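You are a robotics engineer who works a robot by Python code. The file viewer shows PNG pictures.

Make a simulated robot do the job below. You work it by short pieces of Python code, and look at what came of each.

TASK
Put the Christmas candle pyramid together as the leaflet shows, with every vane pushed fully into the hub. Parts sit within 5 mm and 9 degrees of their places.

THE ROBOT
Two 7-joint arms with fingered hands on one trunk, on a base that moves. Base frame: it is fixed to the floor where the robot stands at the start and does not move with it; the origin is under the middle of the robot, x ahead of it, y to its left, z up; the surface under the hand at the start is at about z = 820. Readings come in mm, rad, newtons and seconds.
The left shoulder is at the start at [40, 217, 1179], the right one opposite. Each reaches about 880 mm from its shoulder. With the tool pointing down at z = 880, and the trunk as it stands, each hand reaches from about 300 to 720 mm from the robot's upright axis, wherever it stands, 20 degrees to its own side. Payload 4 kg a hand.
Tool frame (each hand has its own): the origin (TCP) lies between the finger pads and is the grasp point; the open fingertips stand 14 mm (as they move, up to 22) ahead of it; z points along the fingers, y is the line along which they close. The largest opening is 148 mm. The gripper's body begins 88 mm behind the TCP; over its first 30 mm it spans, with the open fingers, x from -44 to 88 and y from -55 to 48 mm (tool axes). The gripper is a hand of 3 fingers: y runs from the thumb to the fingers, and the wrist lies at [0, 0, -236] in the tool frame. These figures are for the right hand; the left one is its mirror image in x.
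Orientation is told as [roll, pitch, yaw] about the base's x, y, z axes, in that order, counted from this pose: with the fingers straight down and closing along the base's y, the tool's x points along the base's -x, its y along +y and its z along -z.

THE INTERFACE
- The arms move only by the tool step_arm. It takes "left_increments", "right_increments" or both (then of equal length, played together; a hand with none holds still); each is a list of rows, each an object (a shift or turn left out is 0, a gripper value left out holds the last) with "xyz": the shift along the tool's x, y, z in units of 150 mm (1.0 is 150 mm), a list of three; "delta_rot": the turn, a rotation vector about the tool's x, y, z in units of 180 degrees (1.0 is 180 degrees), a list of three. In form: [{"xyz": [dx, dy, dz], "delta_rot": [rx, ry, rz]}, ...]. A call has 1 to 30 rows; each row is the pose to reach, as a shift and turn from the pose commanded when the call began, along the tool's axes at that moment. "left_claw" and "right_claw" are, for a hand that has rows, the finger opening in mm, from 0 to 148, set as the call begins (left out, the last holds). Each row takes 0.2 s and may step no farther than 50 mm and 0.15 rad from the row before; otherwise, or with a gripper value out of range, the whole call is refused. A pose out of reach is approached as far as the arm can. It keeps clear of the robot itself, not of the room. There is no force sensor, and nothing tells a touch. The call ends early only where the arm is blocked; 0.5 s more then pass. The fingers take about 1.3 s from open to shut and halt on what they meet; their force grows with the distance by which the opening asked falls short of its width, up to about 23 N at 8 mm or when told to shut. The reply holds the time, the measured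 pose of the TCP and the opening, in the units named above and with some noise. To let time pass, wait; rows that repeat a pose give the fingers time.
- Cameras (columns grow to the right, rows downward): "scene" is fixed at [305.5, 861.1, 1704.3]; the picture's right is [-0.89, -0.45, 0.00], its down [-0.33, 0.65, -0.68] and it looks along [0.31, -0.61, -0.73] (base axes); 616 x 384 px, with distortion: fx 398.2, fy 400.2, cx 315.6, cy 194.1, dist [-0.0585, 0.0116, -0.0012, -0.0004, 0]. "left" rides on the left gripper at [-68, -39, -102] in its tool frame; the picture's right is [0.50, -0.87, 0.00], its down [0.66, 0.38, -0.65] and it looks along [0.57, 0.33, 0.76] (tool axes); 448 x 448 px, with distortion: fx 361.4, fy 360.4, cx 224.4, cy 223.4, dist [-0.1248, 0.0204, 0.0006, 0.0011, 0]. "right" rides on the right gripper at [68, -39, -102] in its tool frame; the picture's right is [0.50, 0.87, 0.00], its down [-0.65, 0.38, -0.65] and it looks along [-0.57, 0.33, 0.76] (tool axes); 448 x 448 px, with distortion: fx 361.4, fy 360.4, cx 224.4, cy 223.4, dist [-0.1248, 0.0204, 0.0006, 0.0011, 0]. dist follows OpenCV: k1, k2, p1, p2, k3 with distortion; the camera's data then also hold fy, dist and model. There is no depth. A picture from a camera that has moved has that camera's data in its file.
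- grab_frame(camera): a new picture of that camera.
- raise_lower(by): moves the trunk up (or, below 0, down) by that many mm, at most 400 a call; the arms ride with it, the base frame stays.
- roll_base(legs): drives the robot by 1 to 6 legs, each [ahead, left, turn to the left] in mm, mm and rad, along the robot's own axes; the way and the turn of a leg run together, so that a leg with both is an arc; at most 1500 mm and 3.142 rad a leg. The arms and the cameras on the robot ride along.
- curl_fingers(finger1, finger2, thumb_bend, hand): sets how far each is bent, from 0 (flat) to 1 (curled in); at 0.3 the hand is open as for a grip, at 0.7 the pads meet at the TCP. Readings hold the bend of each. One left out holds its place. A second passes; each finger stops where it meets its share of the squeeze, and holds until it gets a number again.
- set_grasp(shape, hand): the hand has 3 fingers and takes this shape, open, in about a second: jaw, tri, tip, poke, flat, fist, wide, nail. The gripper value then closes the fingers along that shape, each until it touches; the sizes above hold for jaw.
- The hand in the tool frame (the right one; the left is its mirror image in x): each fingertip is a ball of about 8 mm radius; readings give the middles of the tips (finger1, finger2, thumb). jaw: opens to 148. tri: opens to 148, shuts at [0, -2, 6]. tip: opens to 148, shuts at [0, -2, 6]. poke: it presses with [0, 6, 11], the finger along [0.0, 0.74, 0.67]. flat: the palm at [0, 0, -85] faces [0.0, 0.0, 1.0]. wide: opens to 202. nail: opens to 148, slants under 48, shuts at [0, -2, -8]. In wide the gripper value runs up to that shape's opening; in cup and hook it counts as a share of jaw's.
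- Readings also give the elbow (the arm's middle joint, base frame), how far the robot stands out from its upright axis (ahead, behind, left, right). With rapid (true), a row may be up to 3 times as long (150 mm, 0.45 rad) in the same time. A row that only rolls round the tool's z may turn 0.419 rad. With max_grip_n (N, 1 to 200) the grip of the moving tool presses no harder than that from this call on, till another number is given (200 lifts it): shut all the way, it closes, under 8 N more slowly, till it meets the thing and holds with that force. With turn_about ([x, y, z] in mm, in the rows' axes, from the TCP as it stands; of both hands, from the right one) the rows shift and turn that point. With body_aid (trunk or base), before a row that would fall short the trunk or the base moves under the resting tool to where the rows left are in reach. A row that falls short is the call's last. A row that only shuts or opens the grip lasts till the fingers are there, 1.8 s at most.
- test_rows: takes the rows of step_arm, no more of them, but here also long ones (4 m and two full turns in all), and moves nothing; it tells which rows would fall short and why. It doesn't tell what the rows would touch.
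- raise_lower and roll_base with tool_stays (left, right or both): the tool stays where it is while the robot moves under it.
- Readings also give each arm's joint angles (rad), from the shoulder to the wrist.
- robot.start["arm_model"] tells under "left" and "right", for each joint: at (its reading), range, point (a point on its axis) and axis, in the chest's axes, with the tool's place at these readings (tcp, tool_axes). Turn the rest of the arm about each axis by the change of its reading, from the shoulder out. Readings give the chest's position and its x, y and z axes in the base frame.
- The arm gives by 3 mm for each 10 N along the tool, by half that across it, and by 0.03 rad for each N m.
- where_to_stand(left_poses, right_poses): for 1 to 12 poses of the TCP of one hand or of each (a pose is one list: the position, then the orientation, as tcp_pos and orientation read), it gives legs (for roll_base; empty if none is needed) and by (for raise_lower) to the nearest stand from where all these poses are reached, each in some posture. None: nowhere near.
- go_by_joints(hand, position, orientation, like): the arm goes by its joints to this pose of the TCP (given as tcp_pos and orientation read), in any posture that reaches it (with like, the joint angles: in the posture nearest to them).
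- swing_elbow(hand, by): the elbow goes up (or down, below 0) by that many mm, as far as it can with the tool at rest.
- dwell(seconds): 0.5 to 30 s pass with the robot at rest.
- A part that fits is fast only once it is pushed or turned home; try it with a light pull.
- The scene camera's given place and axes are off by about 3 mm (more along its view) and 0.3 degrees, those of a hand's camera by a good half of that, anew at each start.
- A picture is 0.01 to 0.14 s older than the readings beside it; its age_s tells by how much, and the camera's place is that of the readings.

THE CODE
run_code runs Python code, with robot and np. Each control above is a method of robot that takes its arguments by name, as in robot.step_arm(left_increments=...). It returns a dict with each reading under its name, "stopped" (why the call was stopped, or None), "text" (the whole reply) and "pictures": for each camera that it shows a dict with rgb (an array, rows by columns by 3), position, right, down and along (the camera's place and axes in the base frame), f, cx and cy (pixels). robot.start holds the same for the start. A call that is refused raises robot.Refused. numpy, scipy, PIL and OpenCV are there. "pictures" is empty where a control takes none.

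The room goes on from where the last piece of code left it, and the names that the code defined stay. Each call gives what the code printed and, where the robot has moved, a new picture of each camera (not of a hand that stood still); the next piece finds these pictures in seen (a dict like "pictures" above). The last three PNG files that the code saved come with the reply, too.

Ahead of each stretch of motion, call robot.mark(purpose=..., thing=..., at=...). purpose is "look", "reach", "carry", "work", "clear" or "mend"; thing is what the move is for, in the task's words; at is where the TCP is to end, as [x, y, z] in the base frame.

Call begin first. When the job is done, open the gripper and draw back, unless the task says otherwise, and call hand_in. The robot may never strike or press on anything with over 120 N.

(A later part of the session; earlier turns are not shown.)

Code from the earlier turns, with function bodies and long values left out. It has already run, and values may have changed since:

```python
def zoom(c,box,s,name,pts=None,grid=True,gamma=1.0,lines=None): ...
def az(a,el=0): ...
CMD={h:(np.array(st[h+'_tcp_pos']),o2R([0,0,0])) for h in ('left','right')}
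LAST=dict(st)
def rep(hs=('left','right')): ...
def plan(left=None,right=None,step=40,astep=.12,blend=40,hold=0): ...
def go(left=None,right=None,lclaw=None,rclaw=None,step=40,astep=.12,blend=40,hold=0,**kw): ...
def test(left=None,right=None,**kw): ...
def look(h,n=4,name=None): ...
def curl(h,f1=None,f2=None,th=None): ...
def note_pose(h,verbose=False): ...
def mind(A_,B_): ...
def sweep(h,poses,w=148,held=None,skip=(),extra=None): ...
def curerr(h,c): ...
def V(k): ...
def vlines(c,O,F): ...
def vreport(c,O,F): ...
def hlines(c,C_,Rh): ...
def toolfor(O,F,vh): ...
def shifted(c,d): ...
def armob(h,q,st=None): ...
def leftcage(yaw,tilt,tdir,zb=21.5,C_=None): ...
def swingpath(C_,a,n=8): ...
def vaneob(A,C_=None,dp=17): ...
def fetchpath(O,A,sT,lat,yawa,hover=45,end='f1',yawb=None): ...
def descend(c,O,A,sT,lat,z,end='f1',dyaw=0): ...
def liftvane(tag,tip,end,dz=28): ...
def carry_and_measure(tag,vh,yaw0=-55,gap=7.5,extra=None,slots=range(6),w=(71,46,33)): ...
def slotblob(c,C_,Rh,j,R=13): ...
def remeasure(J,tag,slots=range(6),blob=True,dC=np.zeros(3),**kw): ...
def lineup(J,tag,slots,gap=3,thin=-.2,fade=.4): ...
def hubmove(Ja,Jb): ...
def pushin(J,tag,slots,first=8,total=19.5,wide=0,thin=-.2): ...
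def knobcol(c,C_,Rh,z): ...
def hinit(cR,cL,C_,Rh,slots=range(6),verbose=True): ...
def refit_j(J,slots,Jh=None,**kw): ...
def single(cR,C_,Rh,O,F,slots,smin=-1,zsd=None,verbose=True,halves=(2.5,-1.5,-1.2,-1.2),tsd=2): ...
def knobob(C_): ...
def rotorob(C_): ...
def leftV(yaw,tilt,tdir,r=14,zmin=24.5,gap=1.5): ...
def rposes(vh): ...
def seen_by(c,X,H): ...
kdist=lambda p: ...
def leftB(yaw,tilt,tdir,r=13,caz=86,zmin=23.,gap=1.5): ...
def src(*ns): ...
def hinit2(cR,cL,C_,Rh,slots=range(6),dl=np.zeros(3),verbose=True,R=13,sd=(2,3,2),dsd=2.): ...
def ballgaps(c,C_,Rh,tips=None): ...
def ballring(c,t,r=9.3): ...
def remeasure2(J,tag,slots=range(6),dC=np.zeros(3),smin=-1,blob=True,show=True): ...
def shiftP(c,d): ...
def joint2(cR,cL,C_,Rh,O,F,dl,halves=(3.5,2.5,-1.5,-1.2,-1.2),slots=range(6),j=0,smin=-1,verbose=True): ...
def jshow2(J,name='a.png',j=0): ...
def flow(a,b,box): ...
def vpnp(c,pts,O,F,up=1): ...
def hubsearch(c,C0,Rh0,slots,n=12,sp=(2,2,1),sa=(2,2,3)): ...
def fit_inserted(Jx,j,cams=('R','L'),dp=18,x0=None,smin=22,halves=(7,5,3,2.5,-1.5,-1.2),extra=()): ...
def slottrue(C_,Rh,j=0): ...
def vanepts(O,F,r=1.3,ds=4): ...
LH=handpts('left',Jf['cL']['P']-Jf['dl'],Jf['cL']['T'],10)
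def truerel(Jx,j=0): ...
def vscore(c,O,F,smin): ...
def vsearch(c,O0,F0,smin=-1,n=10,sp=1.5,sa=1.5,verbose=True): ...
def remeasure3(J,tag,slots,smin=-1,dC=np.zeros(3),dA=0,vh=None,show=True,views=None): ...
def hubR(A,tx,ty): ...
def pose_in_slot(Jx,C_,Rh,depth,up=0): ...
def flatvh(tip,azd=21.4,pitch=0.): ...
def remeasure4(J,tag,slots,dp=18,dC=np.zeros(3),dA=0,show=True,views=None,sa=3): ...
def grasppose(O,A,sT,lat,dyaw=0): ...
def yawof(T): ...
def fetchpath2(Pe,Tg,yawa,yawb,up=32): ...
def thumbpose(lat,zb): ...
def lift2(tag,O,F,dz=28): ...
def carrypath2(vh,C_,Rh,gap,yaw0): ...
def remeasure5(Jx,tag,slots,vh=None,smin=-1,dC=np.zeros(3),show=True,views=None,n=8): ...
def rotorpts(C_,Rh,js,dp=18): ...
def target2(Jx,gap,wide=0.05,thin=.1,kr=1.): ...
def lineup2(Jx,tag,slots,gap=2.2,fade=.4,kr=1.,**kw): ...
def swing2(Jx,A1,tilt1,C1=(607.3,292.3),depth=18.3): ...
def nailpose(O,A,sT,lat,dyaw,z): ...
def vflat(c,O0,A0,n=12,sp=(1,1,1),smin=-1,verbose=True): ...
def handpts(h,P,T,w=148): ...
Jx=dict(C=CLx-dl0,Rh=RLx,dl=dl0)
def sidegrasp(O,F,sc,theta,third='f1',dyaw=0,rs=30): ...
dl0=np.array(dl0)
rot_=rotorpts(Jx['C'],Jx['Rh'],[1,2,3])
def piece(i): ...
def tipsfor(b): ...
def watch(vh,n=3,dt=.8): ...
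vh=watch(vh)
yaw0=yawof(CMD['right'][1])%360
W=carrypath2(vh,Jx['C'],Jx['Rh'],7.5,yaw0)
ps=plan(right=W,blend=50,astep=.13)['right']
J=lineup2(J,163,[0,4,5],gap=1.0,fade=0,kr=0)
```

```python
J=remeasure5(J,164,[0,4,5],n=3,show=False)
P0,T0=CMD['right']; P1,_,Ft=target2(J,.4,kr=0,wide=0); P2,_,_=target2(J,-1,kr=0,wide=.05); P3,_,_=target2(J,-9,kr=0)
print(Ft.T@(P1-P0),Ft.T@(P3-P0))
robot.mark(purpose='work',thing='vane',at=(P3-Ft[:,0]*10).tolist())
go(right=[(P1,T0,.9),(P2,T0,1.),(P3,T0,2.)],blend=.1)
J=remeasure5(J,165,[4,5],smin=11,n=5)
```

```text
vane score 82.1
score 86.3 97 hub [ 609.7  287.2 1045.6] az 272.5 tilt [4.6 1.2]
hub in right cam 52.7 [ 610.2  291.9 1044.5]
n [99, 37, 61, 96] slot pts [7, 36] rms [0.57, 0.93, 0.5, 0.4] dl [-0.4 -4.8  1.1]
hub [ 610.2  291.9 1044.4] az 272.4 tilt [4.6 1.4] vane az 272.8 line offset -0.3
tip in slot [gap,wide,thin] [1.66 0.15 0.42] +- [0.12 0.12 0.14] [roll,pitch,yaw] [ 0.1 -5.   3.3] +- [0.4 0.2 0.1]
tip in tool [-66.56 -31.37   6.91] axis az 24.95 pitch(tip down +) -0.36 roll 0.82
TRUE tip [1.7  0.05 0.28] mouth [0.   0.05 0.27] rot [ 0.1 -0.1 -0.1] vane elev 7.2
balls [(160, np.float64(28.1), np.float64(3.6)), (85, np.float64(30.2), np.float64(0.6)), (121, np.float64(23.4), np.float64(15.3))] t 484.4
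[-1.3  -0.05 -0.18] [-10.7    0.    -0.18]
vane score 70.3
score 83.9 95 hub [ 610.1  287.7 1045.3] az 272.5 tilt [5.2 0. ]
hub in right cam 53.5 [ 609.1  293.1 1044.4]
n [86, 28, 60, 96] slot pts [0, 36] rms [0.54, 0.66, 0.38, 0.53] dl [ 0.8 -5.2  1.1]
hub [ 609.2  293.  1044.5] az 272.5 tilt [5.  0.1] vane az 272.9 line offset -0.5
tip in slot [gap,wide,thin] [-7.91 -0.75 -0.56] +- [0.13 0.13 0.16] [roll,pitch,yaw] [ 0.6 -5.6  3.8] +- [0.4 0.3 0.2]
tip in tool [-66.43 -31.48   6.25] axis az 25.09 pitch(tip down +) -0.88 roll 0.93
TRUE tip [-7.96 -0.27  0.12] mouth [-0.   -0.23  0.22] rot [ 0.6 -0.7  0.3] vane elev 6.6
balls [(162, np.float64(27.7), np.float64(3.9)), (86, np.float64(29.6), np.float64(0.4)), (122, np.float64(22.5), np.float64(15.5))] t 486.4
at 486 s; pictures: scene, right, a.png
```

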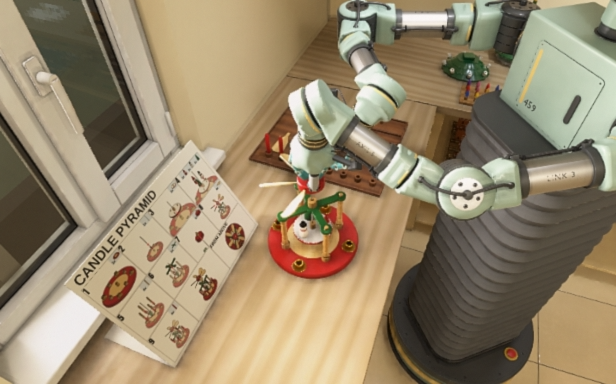

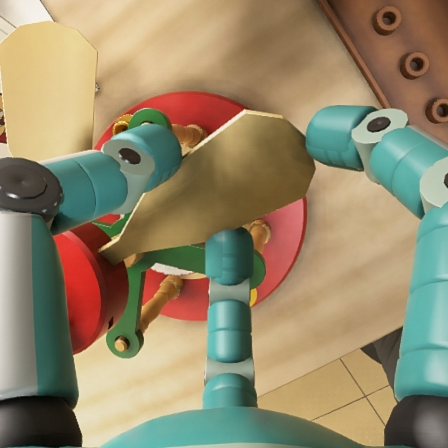

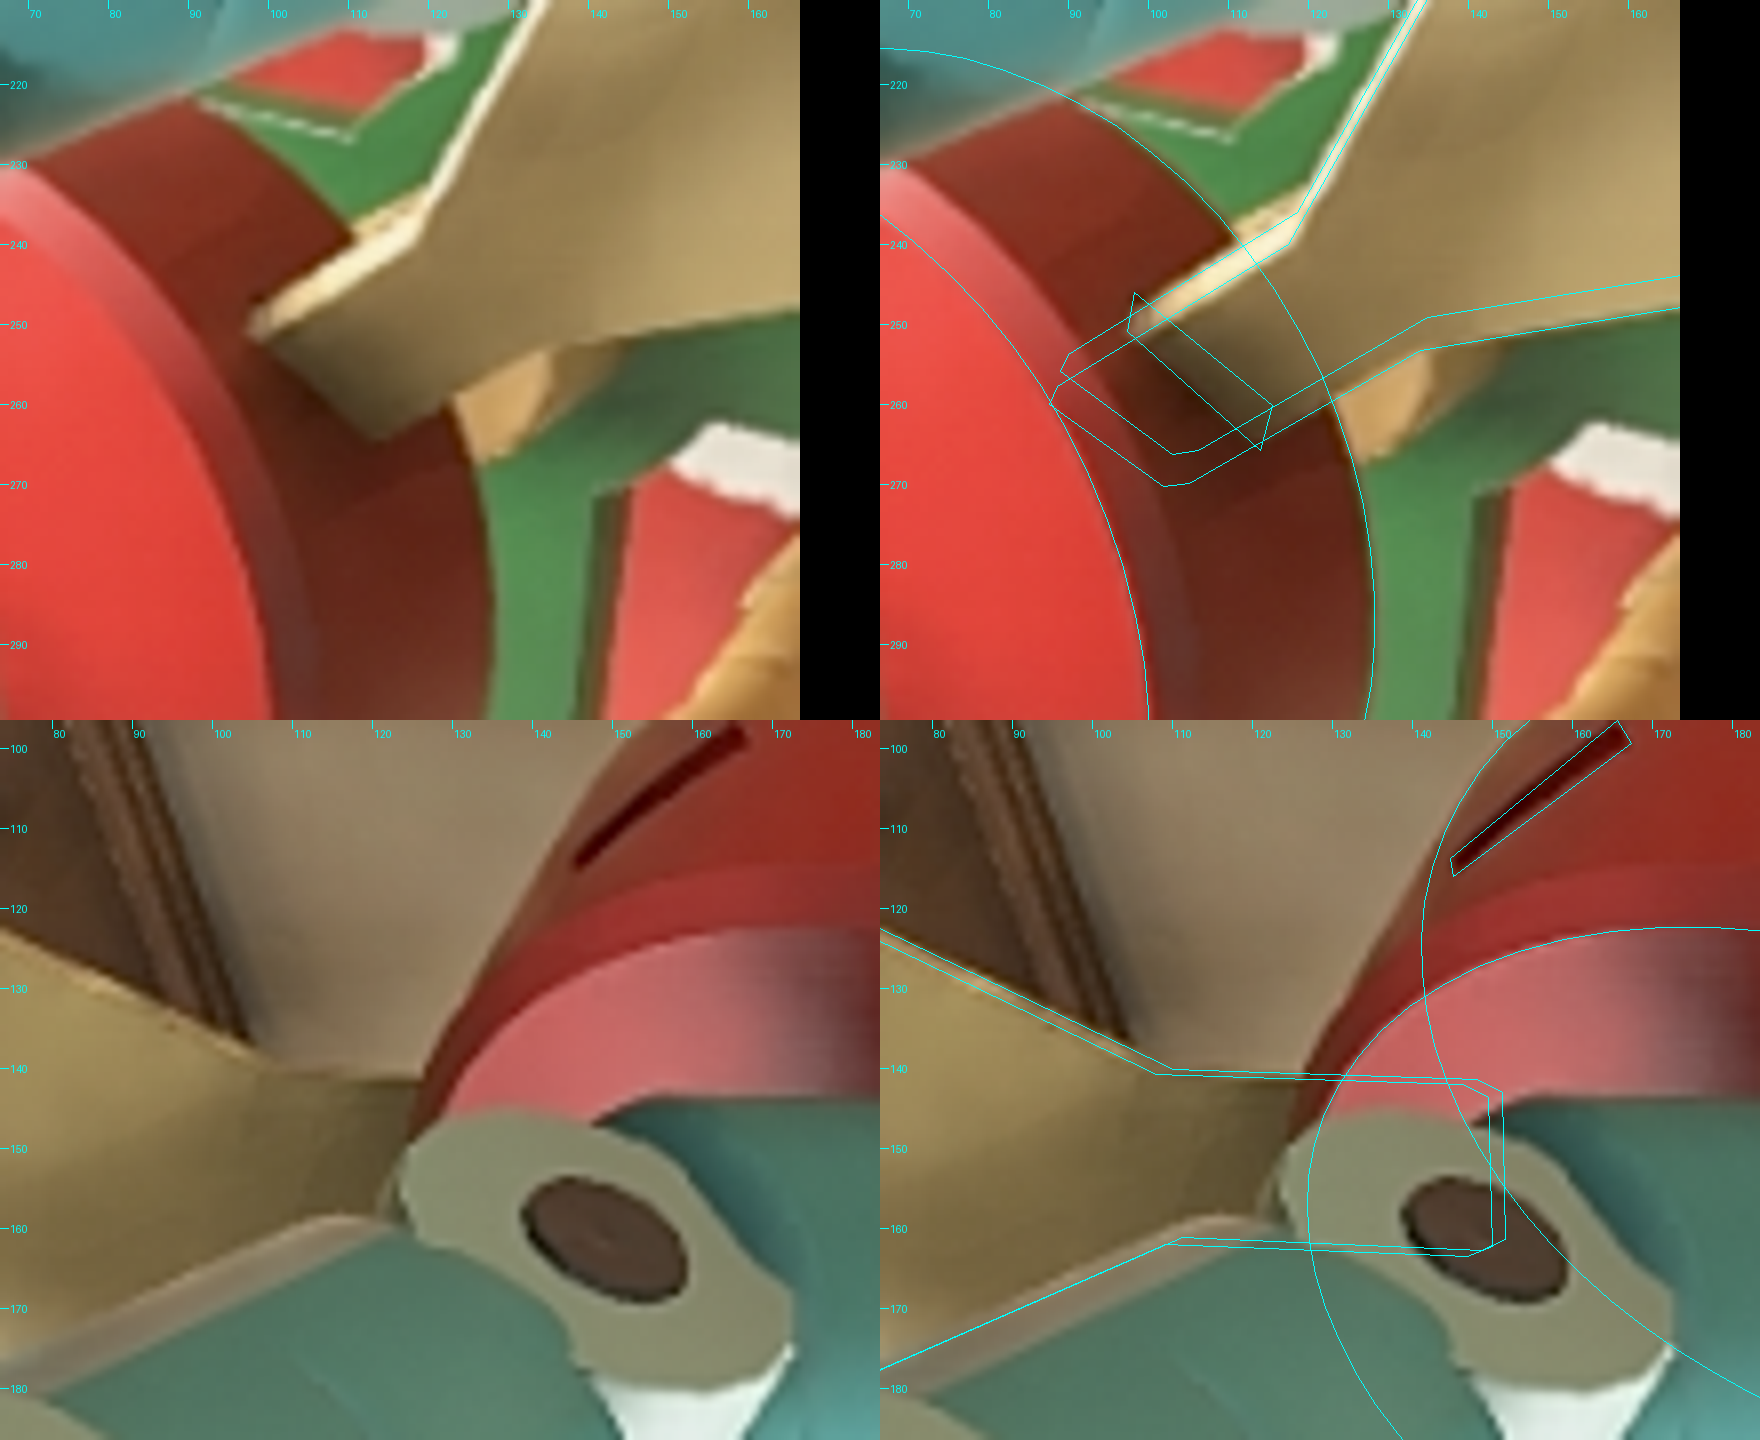

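```python
P0,T0=CMD['right']; P1,_,Ft=target2(J,-18,kr=0,thin=.1); P2,_,_=target2(J,-22.5,kr=0,thin=.1)
robot.mark(purpose='work',thing='vane',at=P2.tolist())
go(right=[(P1,T0,2.5),(P2+[0,0,-.4],T0,1.6)],blend=.1)
J=remeasure5(J,166,[4,5],smin=21,n=8,dC=np.array([0,2.,0]))
a,b=L165,L166; print('leaflet',flow(a,b,(260,240,350,400)),'holder',flow(a,b,(365,0,425,40)),'f2',flow(a,b,(195,195,252,300)),'post',flow(a,b,(305,135,340,160)))
```

```text
vane score 52.4
score 82.0 91 hub [ 610.8  292.5 1045.7] az 271.9 tilt [ 3.5 -1.6]
hub in right cam 46.4 [ 610.3  295.9 1045.4]
n [65, 28, 55, 91] slot pts [0, 35] rms [0.5, 0.3, 0.47, 0.5] dl [ 0.2 -3.1  0.1]
hub [ 610.4  295.7 1045.7] az 271.9 tilt [ 3.5 -1.6] vane az 273.0 line offset -0.7
tip in slot [gap,wide,thin] [-18.05  -1.38  -1.47] +- [0.13 0.15 0.18] [roll,pitch,yaw] [-0.8 -6.4  5.1] +- [0.4 0.3 0.2]
tip in tool [-65.94 -31.33   5.95] axis az 25.18 pitch(tip down +) -1.06 roll 1.1
TRUE tip [-18.16  -0.29   0.09] mouth [-0.01  0.24  0.53] rot [-0.8 -1.4  1.7] vane elev 6.4
balls [(170, np.float64(28.7), np.float64(3.4)), (90, np.float64(29.0), np.float64(0.3)), (125, np.float64(22.8), np.float64(13.5))] t 488.7
leaflet (array([-0.58, -0.63]), 0.989) holder (array([-0.8 , -0.33]), 0.969) f2 (array([ 3.2 , -1.58]), 0.91) post (array([1.9 , 0.83]), 0.993)
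at 489 s; pictures: scene, right, a.png
```

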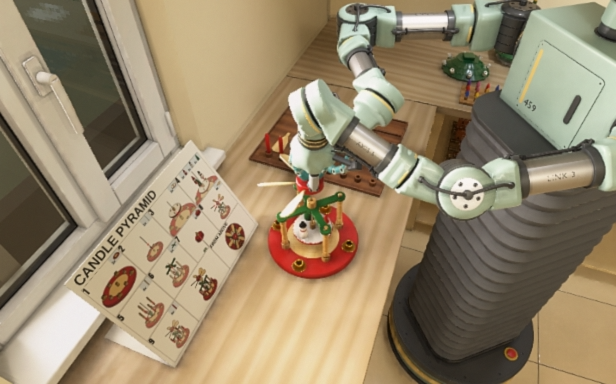

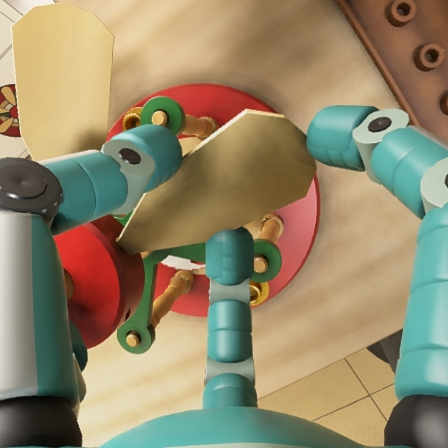

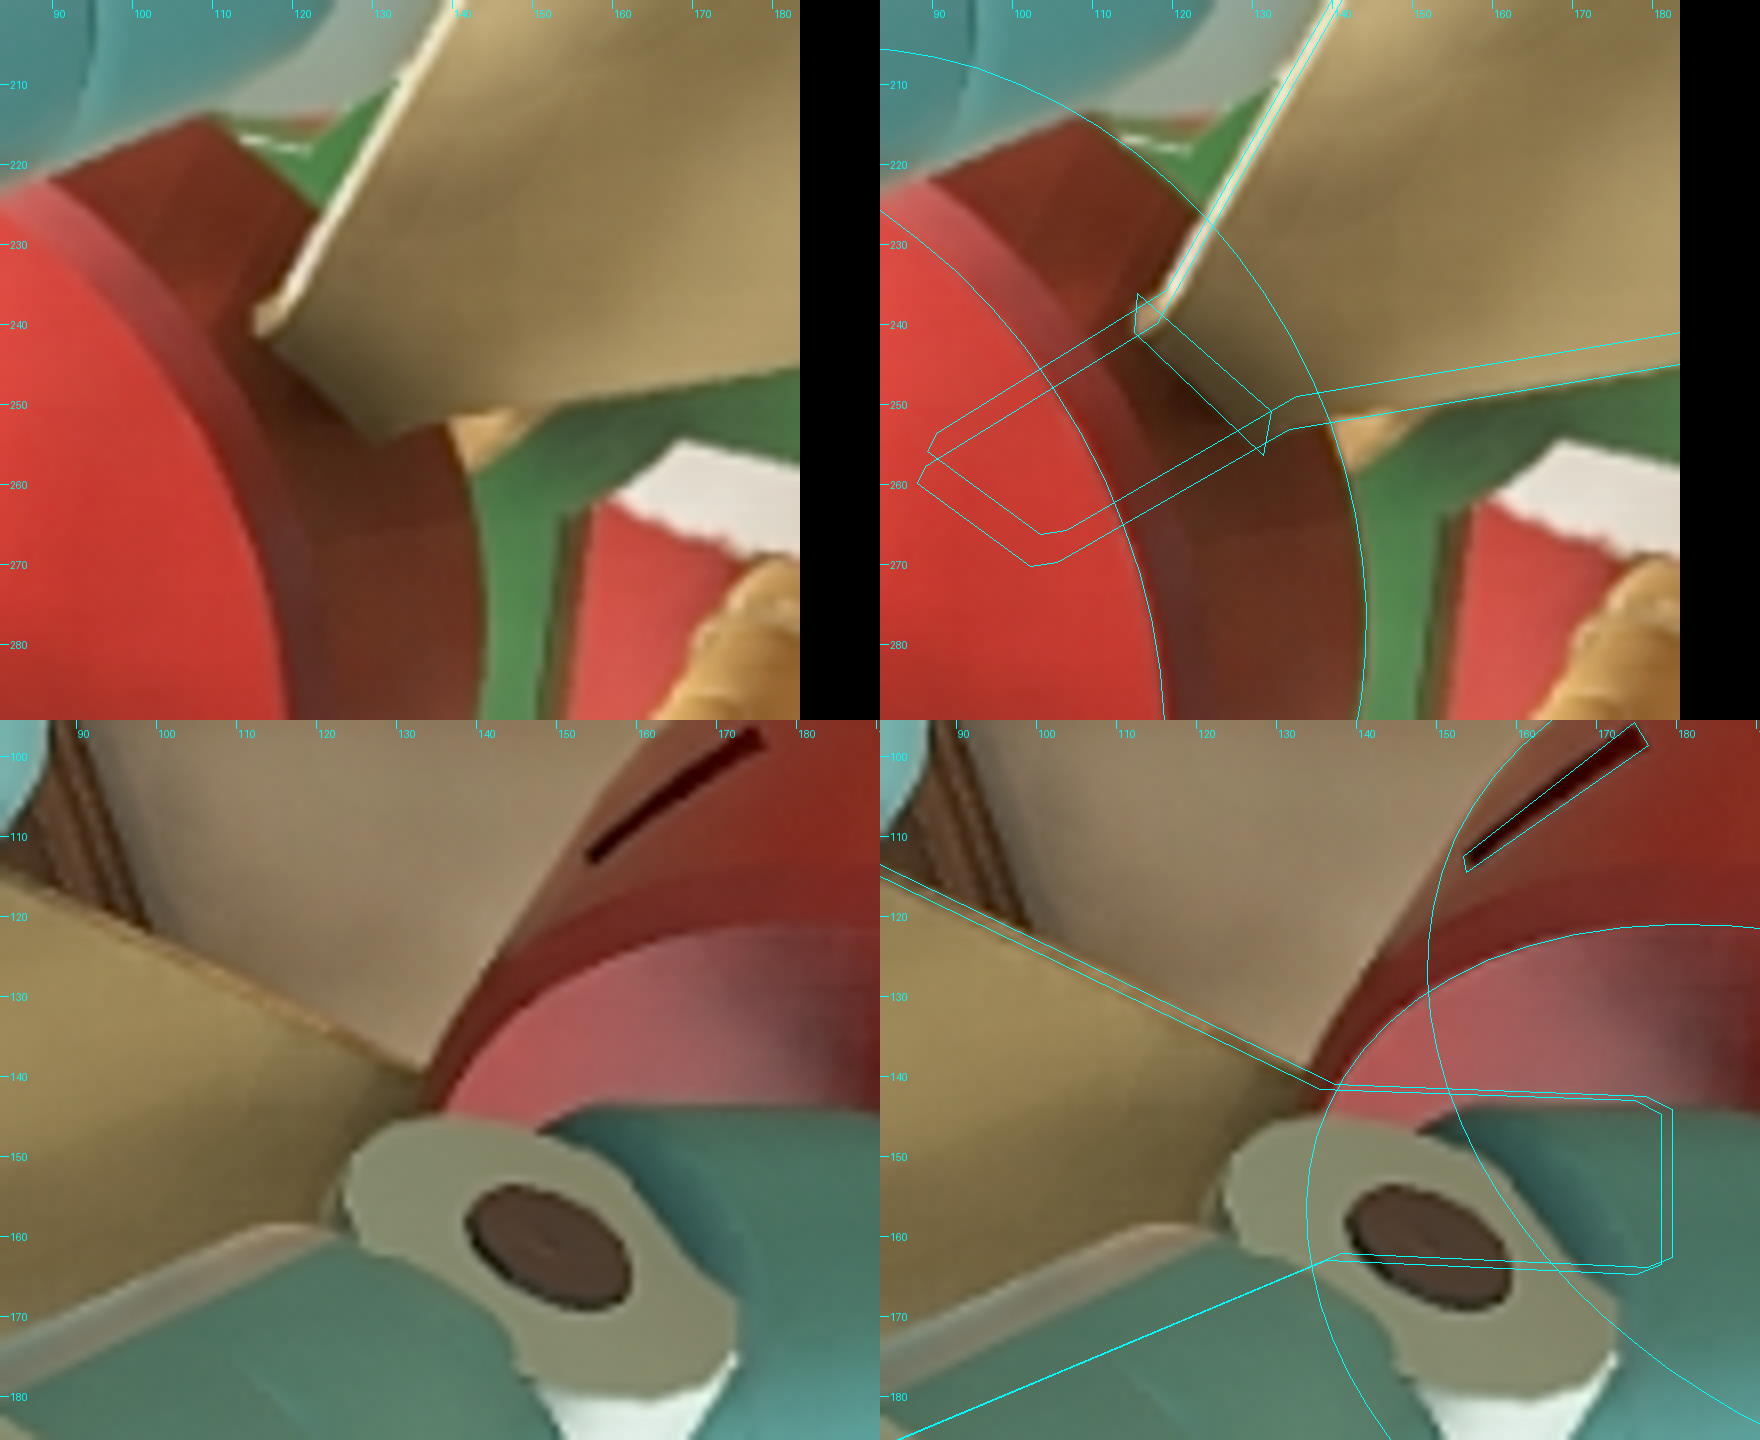

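```python
W=swing2(J,330.5,(2.4,2.8),C1=(607.0,293.0)); ps=plan(right=W,astep=.075,blend=3)['right']
sweep('right',ps,[62,42,40],extra=dict(LH=LH)); r=test(right=W,astep=.075,blend=3)
for t_ in((4,-1),(3,2),(2,4),(0,0)):
    print(t_,[round(mind(LH,rotorpts(np.array([607.5,292.5,1045.]),hubR(A_,*t_),[1,2,3])),1) for A_ in range(270,395,10)])
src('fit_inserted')
```

```text
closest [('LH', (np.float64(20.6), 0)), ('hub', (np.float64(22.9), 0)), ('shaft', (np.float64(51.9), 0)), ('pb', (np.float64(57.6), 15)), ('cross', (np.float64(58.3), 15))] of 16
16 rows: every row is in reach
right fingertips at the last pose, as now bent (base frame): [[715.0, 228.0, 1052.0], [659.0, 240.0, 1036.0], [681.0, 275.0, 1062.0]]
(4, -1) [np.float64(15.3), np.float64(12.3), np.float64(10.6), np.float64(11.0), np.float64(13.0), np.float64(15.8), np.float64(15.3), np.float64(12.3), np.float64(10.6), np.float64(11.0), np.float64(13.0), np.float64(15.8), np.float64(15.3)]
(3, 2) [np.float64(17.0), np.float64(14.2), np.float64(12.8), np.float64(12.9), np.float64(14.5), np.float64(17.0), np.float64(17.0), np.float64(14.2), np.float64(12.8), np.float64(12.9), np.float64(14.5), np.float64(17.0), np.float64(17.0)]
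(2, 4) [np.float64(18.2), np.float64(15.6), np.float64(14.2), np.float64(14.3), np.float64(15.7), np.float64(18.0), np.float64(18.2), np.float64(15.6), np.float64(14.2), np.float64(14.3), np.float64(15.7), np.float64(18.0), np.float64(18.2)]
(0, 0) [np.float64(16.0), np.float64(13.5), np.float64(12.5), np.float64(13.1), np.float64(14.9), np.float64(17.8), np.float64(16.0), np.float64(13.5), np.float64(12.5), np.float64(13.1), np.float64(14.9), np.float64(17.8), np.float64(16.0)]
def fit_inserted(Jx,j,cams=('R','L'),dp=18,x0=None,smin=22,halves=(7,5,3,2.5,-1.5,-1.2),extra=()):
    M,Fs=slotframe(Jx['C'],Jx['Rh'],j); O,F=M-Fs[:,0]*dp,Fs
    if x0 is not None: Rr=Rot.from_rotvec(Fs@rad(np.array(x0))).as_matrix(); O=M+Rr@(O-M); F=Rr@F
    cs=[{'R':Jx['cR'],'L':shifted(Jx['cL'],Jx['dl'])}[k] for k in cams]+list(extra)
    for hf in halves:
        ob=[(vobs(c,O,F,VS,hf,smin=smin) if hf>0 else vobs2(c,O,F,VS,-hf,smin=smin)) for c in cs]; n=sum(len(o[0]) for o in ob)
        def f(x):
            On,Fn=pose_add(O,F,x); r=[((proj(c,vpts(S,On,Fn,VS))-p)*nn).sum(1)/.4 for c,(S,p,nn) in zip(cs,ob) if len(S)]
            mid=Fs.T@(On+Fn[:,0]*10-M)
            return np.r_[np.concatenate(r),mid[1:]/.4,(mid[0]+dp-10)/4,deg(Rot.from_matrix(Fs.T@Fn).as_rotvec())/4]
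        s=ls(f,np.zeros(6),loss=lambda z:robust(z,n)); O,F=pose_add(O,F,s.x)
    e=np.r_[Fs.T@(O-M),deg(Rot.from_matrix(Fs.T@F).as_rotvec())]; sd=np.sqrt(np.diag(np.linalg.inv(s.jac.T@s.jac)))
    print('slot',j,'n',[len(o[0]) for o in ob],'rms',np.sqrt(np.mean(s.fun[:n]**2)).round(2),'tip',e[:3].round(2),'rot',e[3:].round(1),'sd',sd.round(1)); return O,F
at 489 s; pictures: scene
```

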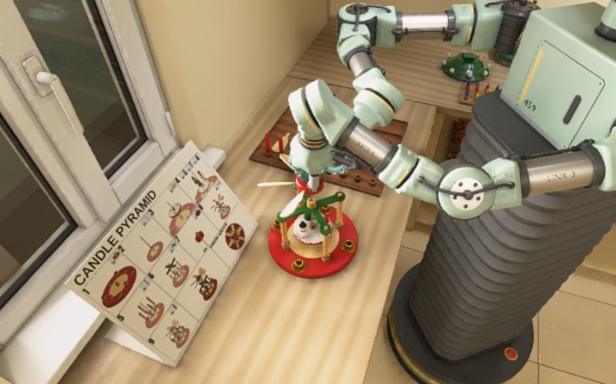

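```python
robot.mark(purpose='work',thing='hub',at=W[-1][0].tolist())
go(right=W,astep=.075,blend=3)
J4f=remeasure4(dict(J,C=np.array([607.0,293.0,1045]),dl=dl0,Rh=hubR(331,2.4,2.8)),167,[4,5],dp=18.3)
fits=[fit_inserted(J4f,j,dp=17.5,x0=[0,-2.8,0]) for j in(1,2,3)]
cL=shifted(J4f['cL'],J4f['dl']); zoom(cL,(0,0,448,448),3,'b.png',lines=sum([vlines(cL,*f) for f in fits],[]))
```

```text
score 61.9 75 hub [ 608.1  289.8 1046.1] az 334.5 tilt [2.8 1.9]
score 52.0 62 hub [ 608.4  292.5 1046.6] az 344.7 tilt [2.3 1.9]
vane score 53.1
n [65, 23, 62, 71] slot pts [0, 13] rms [0.46, 0.21, 0.3, 0.58] dl [-0.  -2.8 -0. ]
hub [ 608.1  292.6 1046.3] az 334.5 tilt [2.6 2. ] vane az 331.7 line offset 1.0
tip in slot [gap,wide,thin] [-18.58  -0.93  -2.07] +- [0.18 0.27 0.3 ] [roll,pitch,yaw] [-0.8 -6.4  0.6] +- [0.3 0.3 0.3]
tip in tool [-66.6  -30.     5.23] axis az 24.06 pitch(tip down +) -1.62 roll 1.57
TRUE tip [-18.72   0.19  -0.47] mouth [-0.03 -0.71  0.01] rot [-0.9 -1.4 -2.8] vane elev 4.2
balls [(161, np.float64(27.8), np.float64(0.5)), (78, np.float64(29.4), np.float64(-0.7)), (119, np.float64(23.9), np.float64(12.6))] t 492.4
right tips in vane [[112.9, -3.3, 2.5], [58.7, -22.8, 1.1], [63.0, 24.8, 1.2]]
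slot 1 n [57, 4] rms 0.62 tip [-18.24  -0.55  -0.66] rot [-0.1 -1.6  0.1] sd [0.1 0.1 0.2 0.7 0.3 0.1]
slot 2 n [0, 15] rms 1.1 tip [-18.8    0.1   -0.98] rot [ 5.5 -1.1  0.5] sd [2.4 2.7 0.4 0.3 0.5 3.8]
slot 3 n [0, 28] rms 0.9 tip [-17.07   0.52  -0.51] rot [ 3.8 -2.2 -2.2] sd [0.4 0.6 0.5 0.4 0.6 0.7]
at 493 s; pictures: scene, right, a.png, b.png
```

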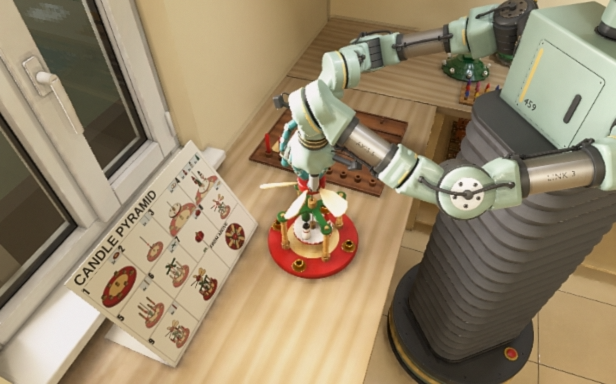

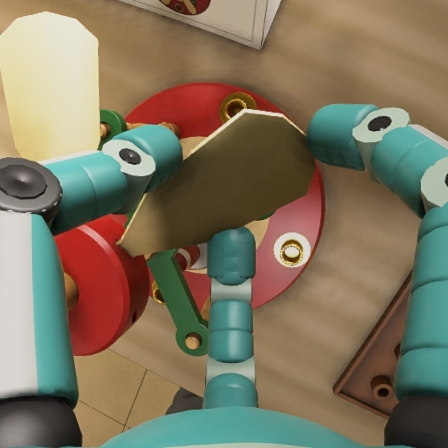

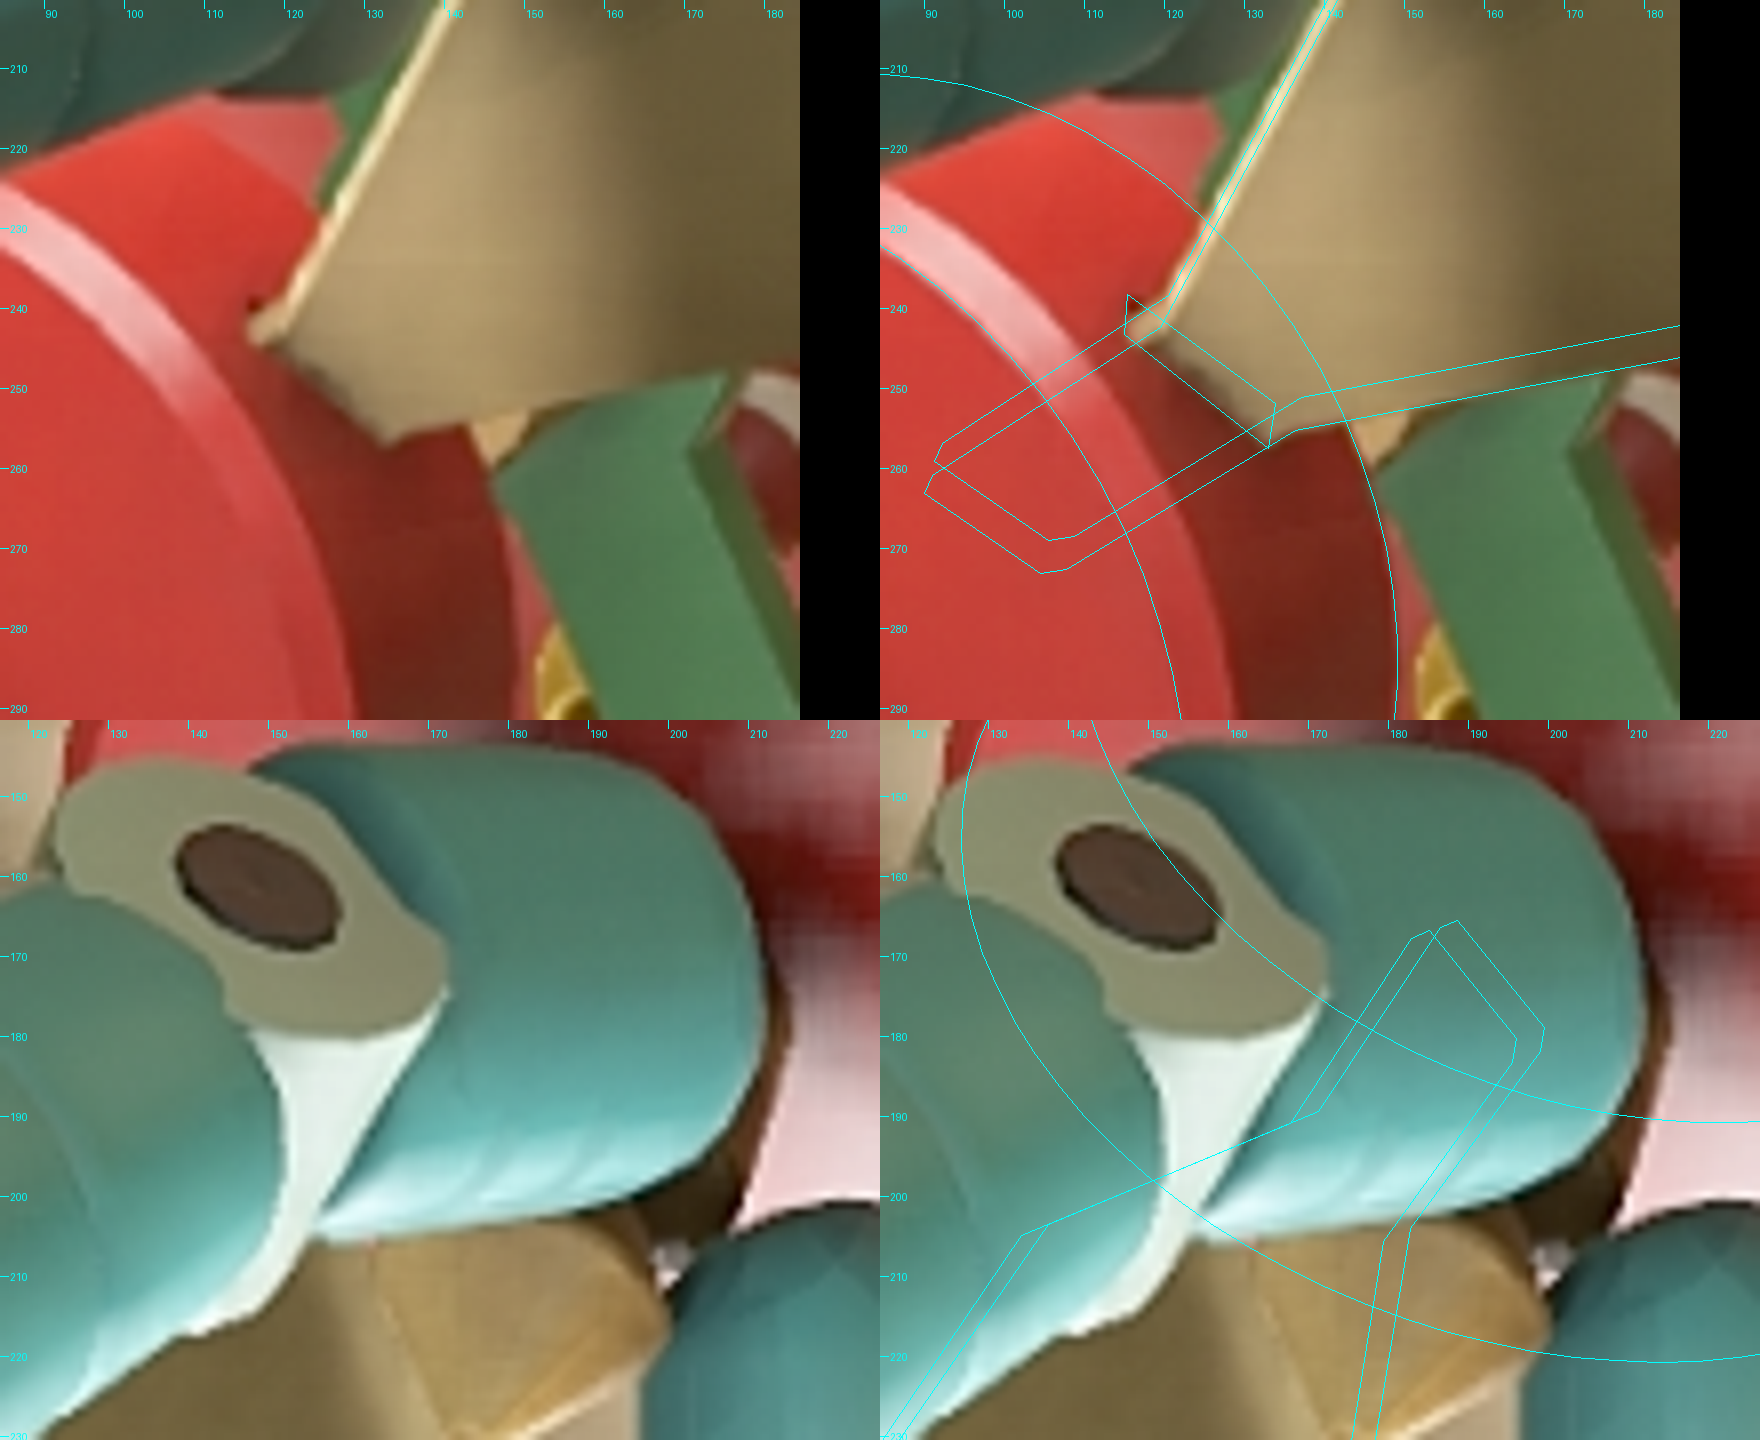

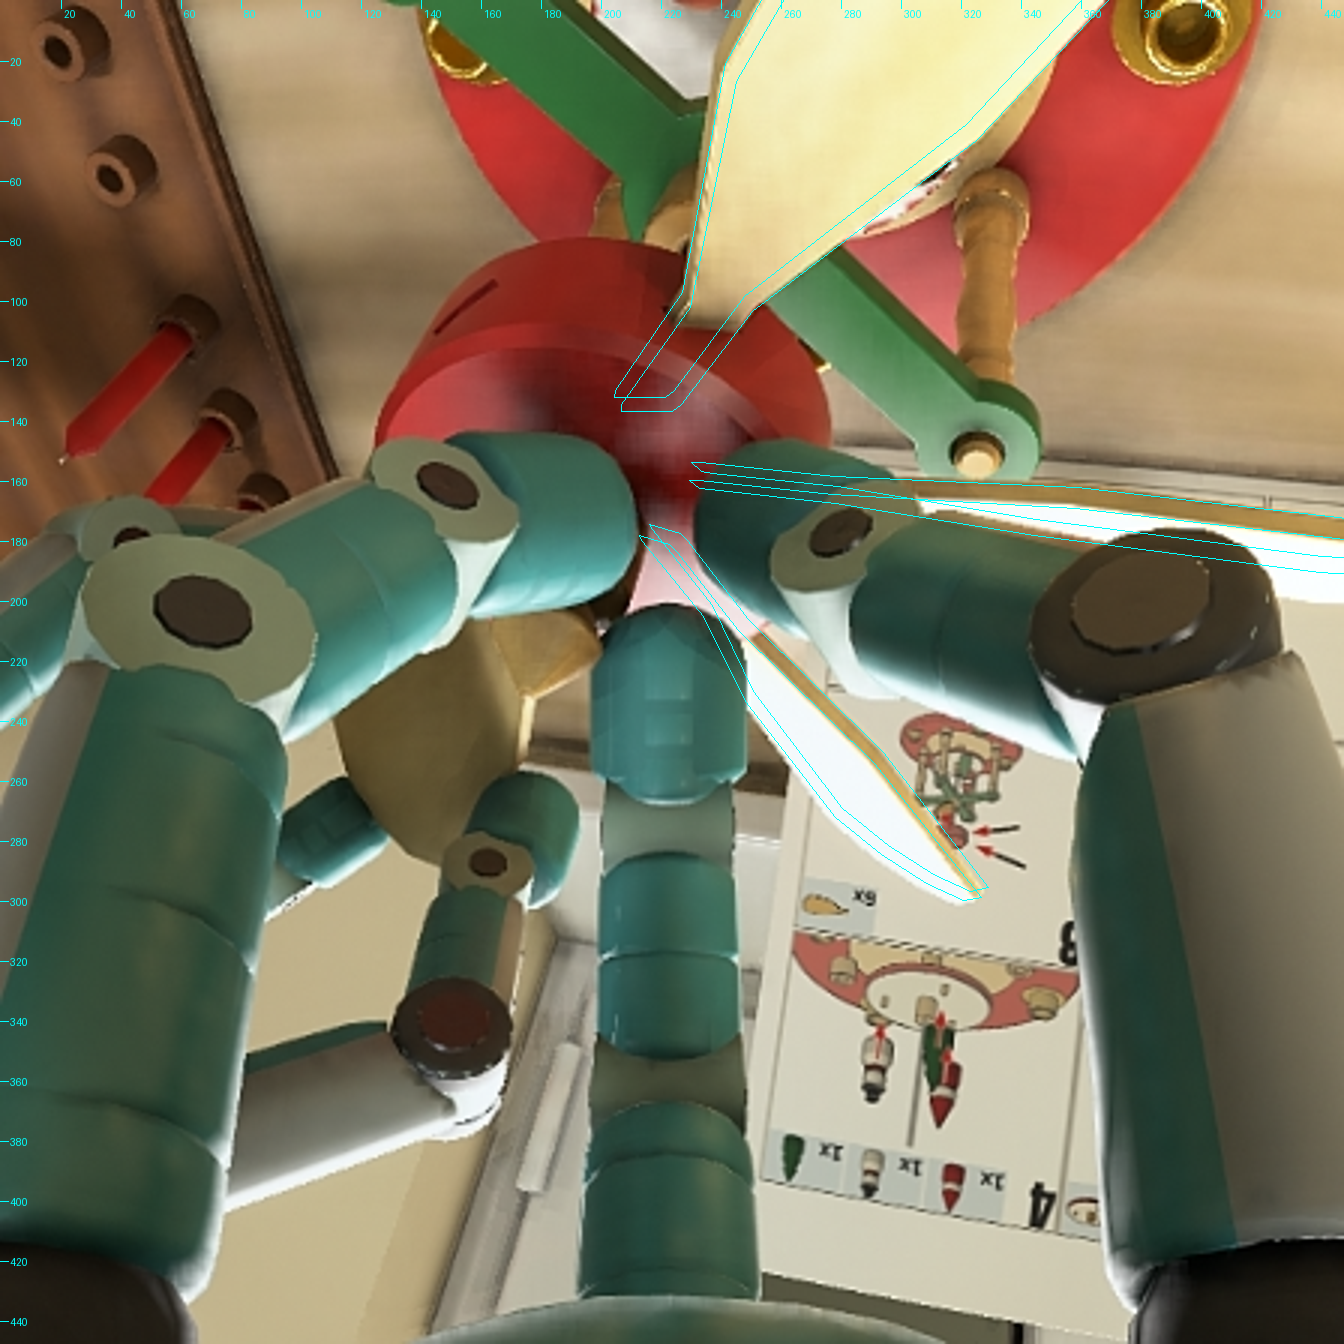

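```python
C_=np.array([607.5,292.5,1045.8]); Rh=hubR(274,1,3)
M,Ft=slottrue(C_,Rh)
for sT,azd in((75,25),(75,30),(80,25),(80,30),(83,30),(83,25),(83,20)):
    vh_=flatvh(-az(azd)*sT+[0,0,7],azd); Pq,Tq=toolfor(M-Ft[:,0]*21,Ft,vh_); r1=2*(106.9+6.5-sT-8)
    print(sT,azd,[round(mind(handpts('right',Pq,Tq,w_),rotorpts(C_,Rh,[5])),1) for w_ in([r1,42,40],[r1+20,56,56])],round(mind(handpts('right',Pq,Tq,[r1+20,56,56]),rotorpts(C_,Rh,[1])),1),round(mind(handpts('right',Pq,Tq,[r1+20,56,56]),LH),1))
O4=np.array([816.7,-232,834.3]); A4=95
Pg,Tg=grasppose(O4,A4,75,0,-3); ya=yawof(CMD['right'][1])%360; yb=-58; print(ya,yawof(Tg),Pg)
W=fetchpath2(Pg+[0,0,17],Tg,ya,yb); print([w[0] for w in W])
ps=plan(right=W,blend=30,astep=.14)['right']
sweep('right',ps,[84,56,56],skip=('santa','tree','snow','disc','shaft'),extra=dict(LH=LH,rotor=rotorpts(J4f['C'],J4f['Rh'],[1,2,3]))); sweep('right',ps[2:],[84,56,56],extra=dict(v=vanepts(J4f['O'],J4f['F'])))
r=test(right=W,blend=30,astep=.14)
```

```text
75 25 [np.float64(-7.9), np.float64(-9.6)] 35.8 24.4
75 30 [np.float64(-8.7), np.float64(-10.0)] 34.1 24.4
80 25 [np.float64(-6.7), np.float64(-8.2)] 39.0 28.8
80 30 [np.float64(-5.8), np.float64(-8.0)] 37.2 28.8
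83 30 [np.float64(-3.3), np.float64(-5.9)] 39.2 31.4
83 25 [np.float64(-4.6), np.float64(-7.0)] 41.0 31.4
83 20 [np.float64(-4.7), np.float64(-6.4)] 42.9 31.4
180.86847639944455 -58.00000000000001 [ 810.16 -157.29  841.5 ]
[array([ 669.68,  235.86, 1082.63]), array([ 700.59,  149.37, 1082.63]), array([ 746.95,   19.63, 1004.18]), array([789.09, -98.31, 903.33]), array([ 810.16, -157.29,  858.5 ])]
closest [('LH', (np.float64(25.9), 0)), ('hub', (np.float64(27.8), 0)), ('rotor', (np.float64(39.9), 0)), ('cand2', (np.float64(45.9), 22)), ('cand1', (np.float64(48.8), 21))] of 34
closest [('v', (np.float64(23.5), 0)), ('hub', (np.float64(38.0), 0)), ('cand2', (np.float64(45.9), 20)), ('cand1', (np.float64(48.8), 19)), ('cand3', (np.float64(62.3), 21))] of 32
34 rows: every row is in reach
right fingertips at the last pose, as now bent (base frame): [[808.0, -118.0, 853.0], [835.0, -169.0, 853.0], [787.0, -172.0, 854.0]]
at 493 s; pictures: scene
```

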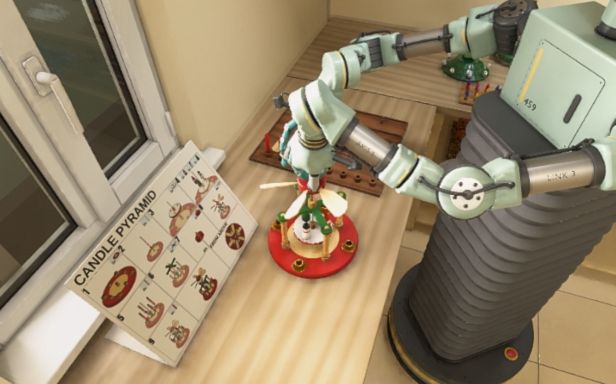

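```python
robot.mark(purpose='clear',thing='vane',at=W[0][0].tolist())
curl('right',.475,.548,.552)
robot.mark(purpose='reach',thing='vane',at=W[-1][0].tolist())
go(right=W,blend=30,astep=.14)
c=look('right',4,'R168'); cL=look('left',3,'L168'); note_pose('right',True); rep(('right',))
O,F,A_=vflat(c,O4,A4,n=14,sp=(1.5,1.5,.7)); vreport(c,O,F); print(c['P'],CMD['right'][0],curerr('right',c))
print([(F.T@(c['P']+c['T']@np.array(t)-O)).round(1).tolist() for t in LAST['right_fingertips']])
zoom(c,(60,60,420,320),4,'a.png',lines=vlines(c,O,F))
CLx,RLx=hubsearch(cL,J4f['C']+J4f['dl'],J4f['Rh'],[4],n=10,sp=(1,1.5,.7),sa=(1,1,1.5))
zoom(cL,(60,0,448,380),4,'b.png',lines=hlines(cL,CLx,RLx))
```

```text
right width 60.4 [[43.6, 25.4, 5.5], [-31.8, 19.8, 6.3], [0.1, -36.0, 5.5]] [0.47, 0.54, 0.54] t 493.6
right cam-cmd [ 0.84 -1.5   0.75] [-0.12 -0.15 -0.04] read-cmd [ 0.54 -1.71  0.4 ]
right tcp [ 810.7 -159.   858.9] err [ 0.48 -1.56  0.31] rot err [ 0.04 -0.04 -0.09] w 60.0 q [0.944, 1.309, -1.415, 1.328, 1.876, -1.281, 0.614]
t 501.5 base [112.7, -26.7, 0.798] chest [118.5, -25.3, 1295.4]
flat score 117.0 [ 817.77 -234.9   834.72] 95.01
tip in tool [-68.09 -34.57  24.71] axis az 26.95 pitch(tip down +) 0.13 roll 0.14
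[ 811.   -158.78  859.25] [ 810.22 -157.44  858.59] [ 0.64 -1.45  0.49]
[[126.8, -2.8, 18.9], [56.1, -32.0, 18.7], [60.2, 32.2, 19.0]]
score 68.5 77 hub [ 609.5  288.7 1045.8] az 334.8 tilt [3.4 2.1]
at 502 s; pictures: scene, right, a.png, b.png
```

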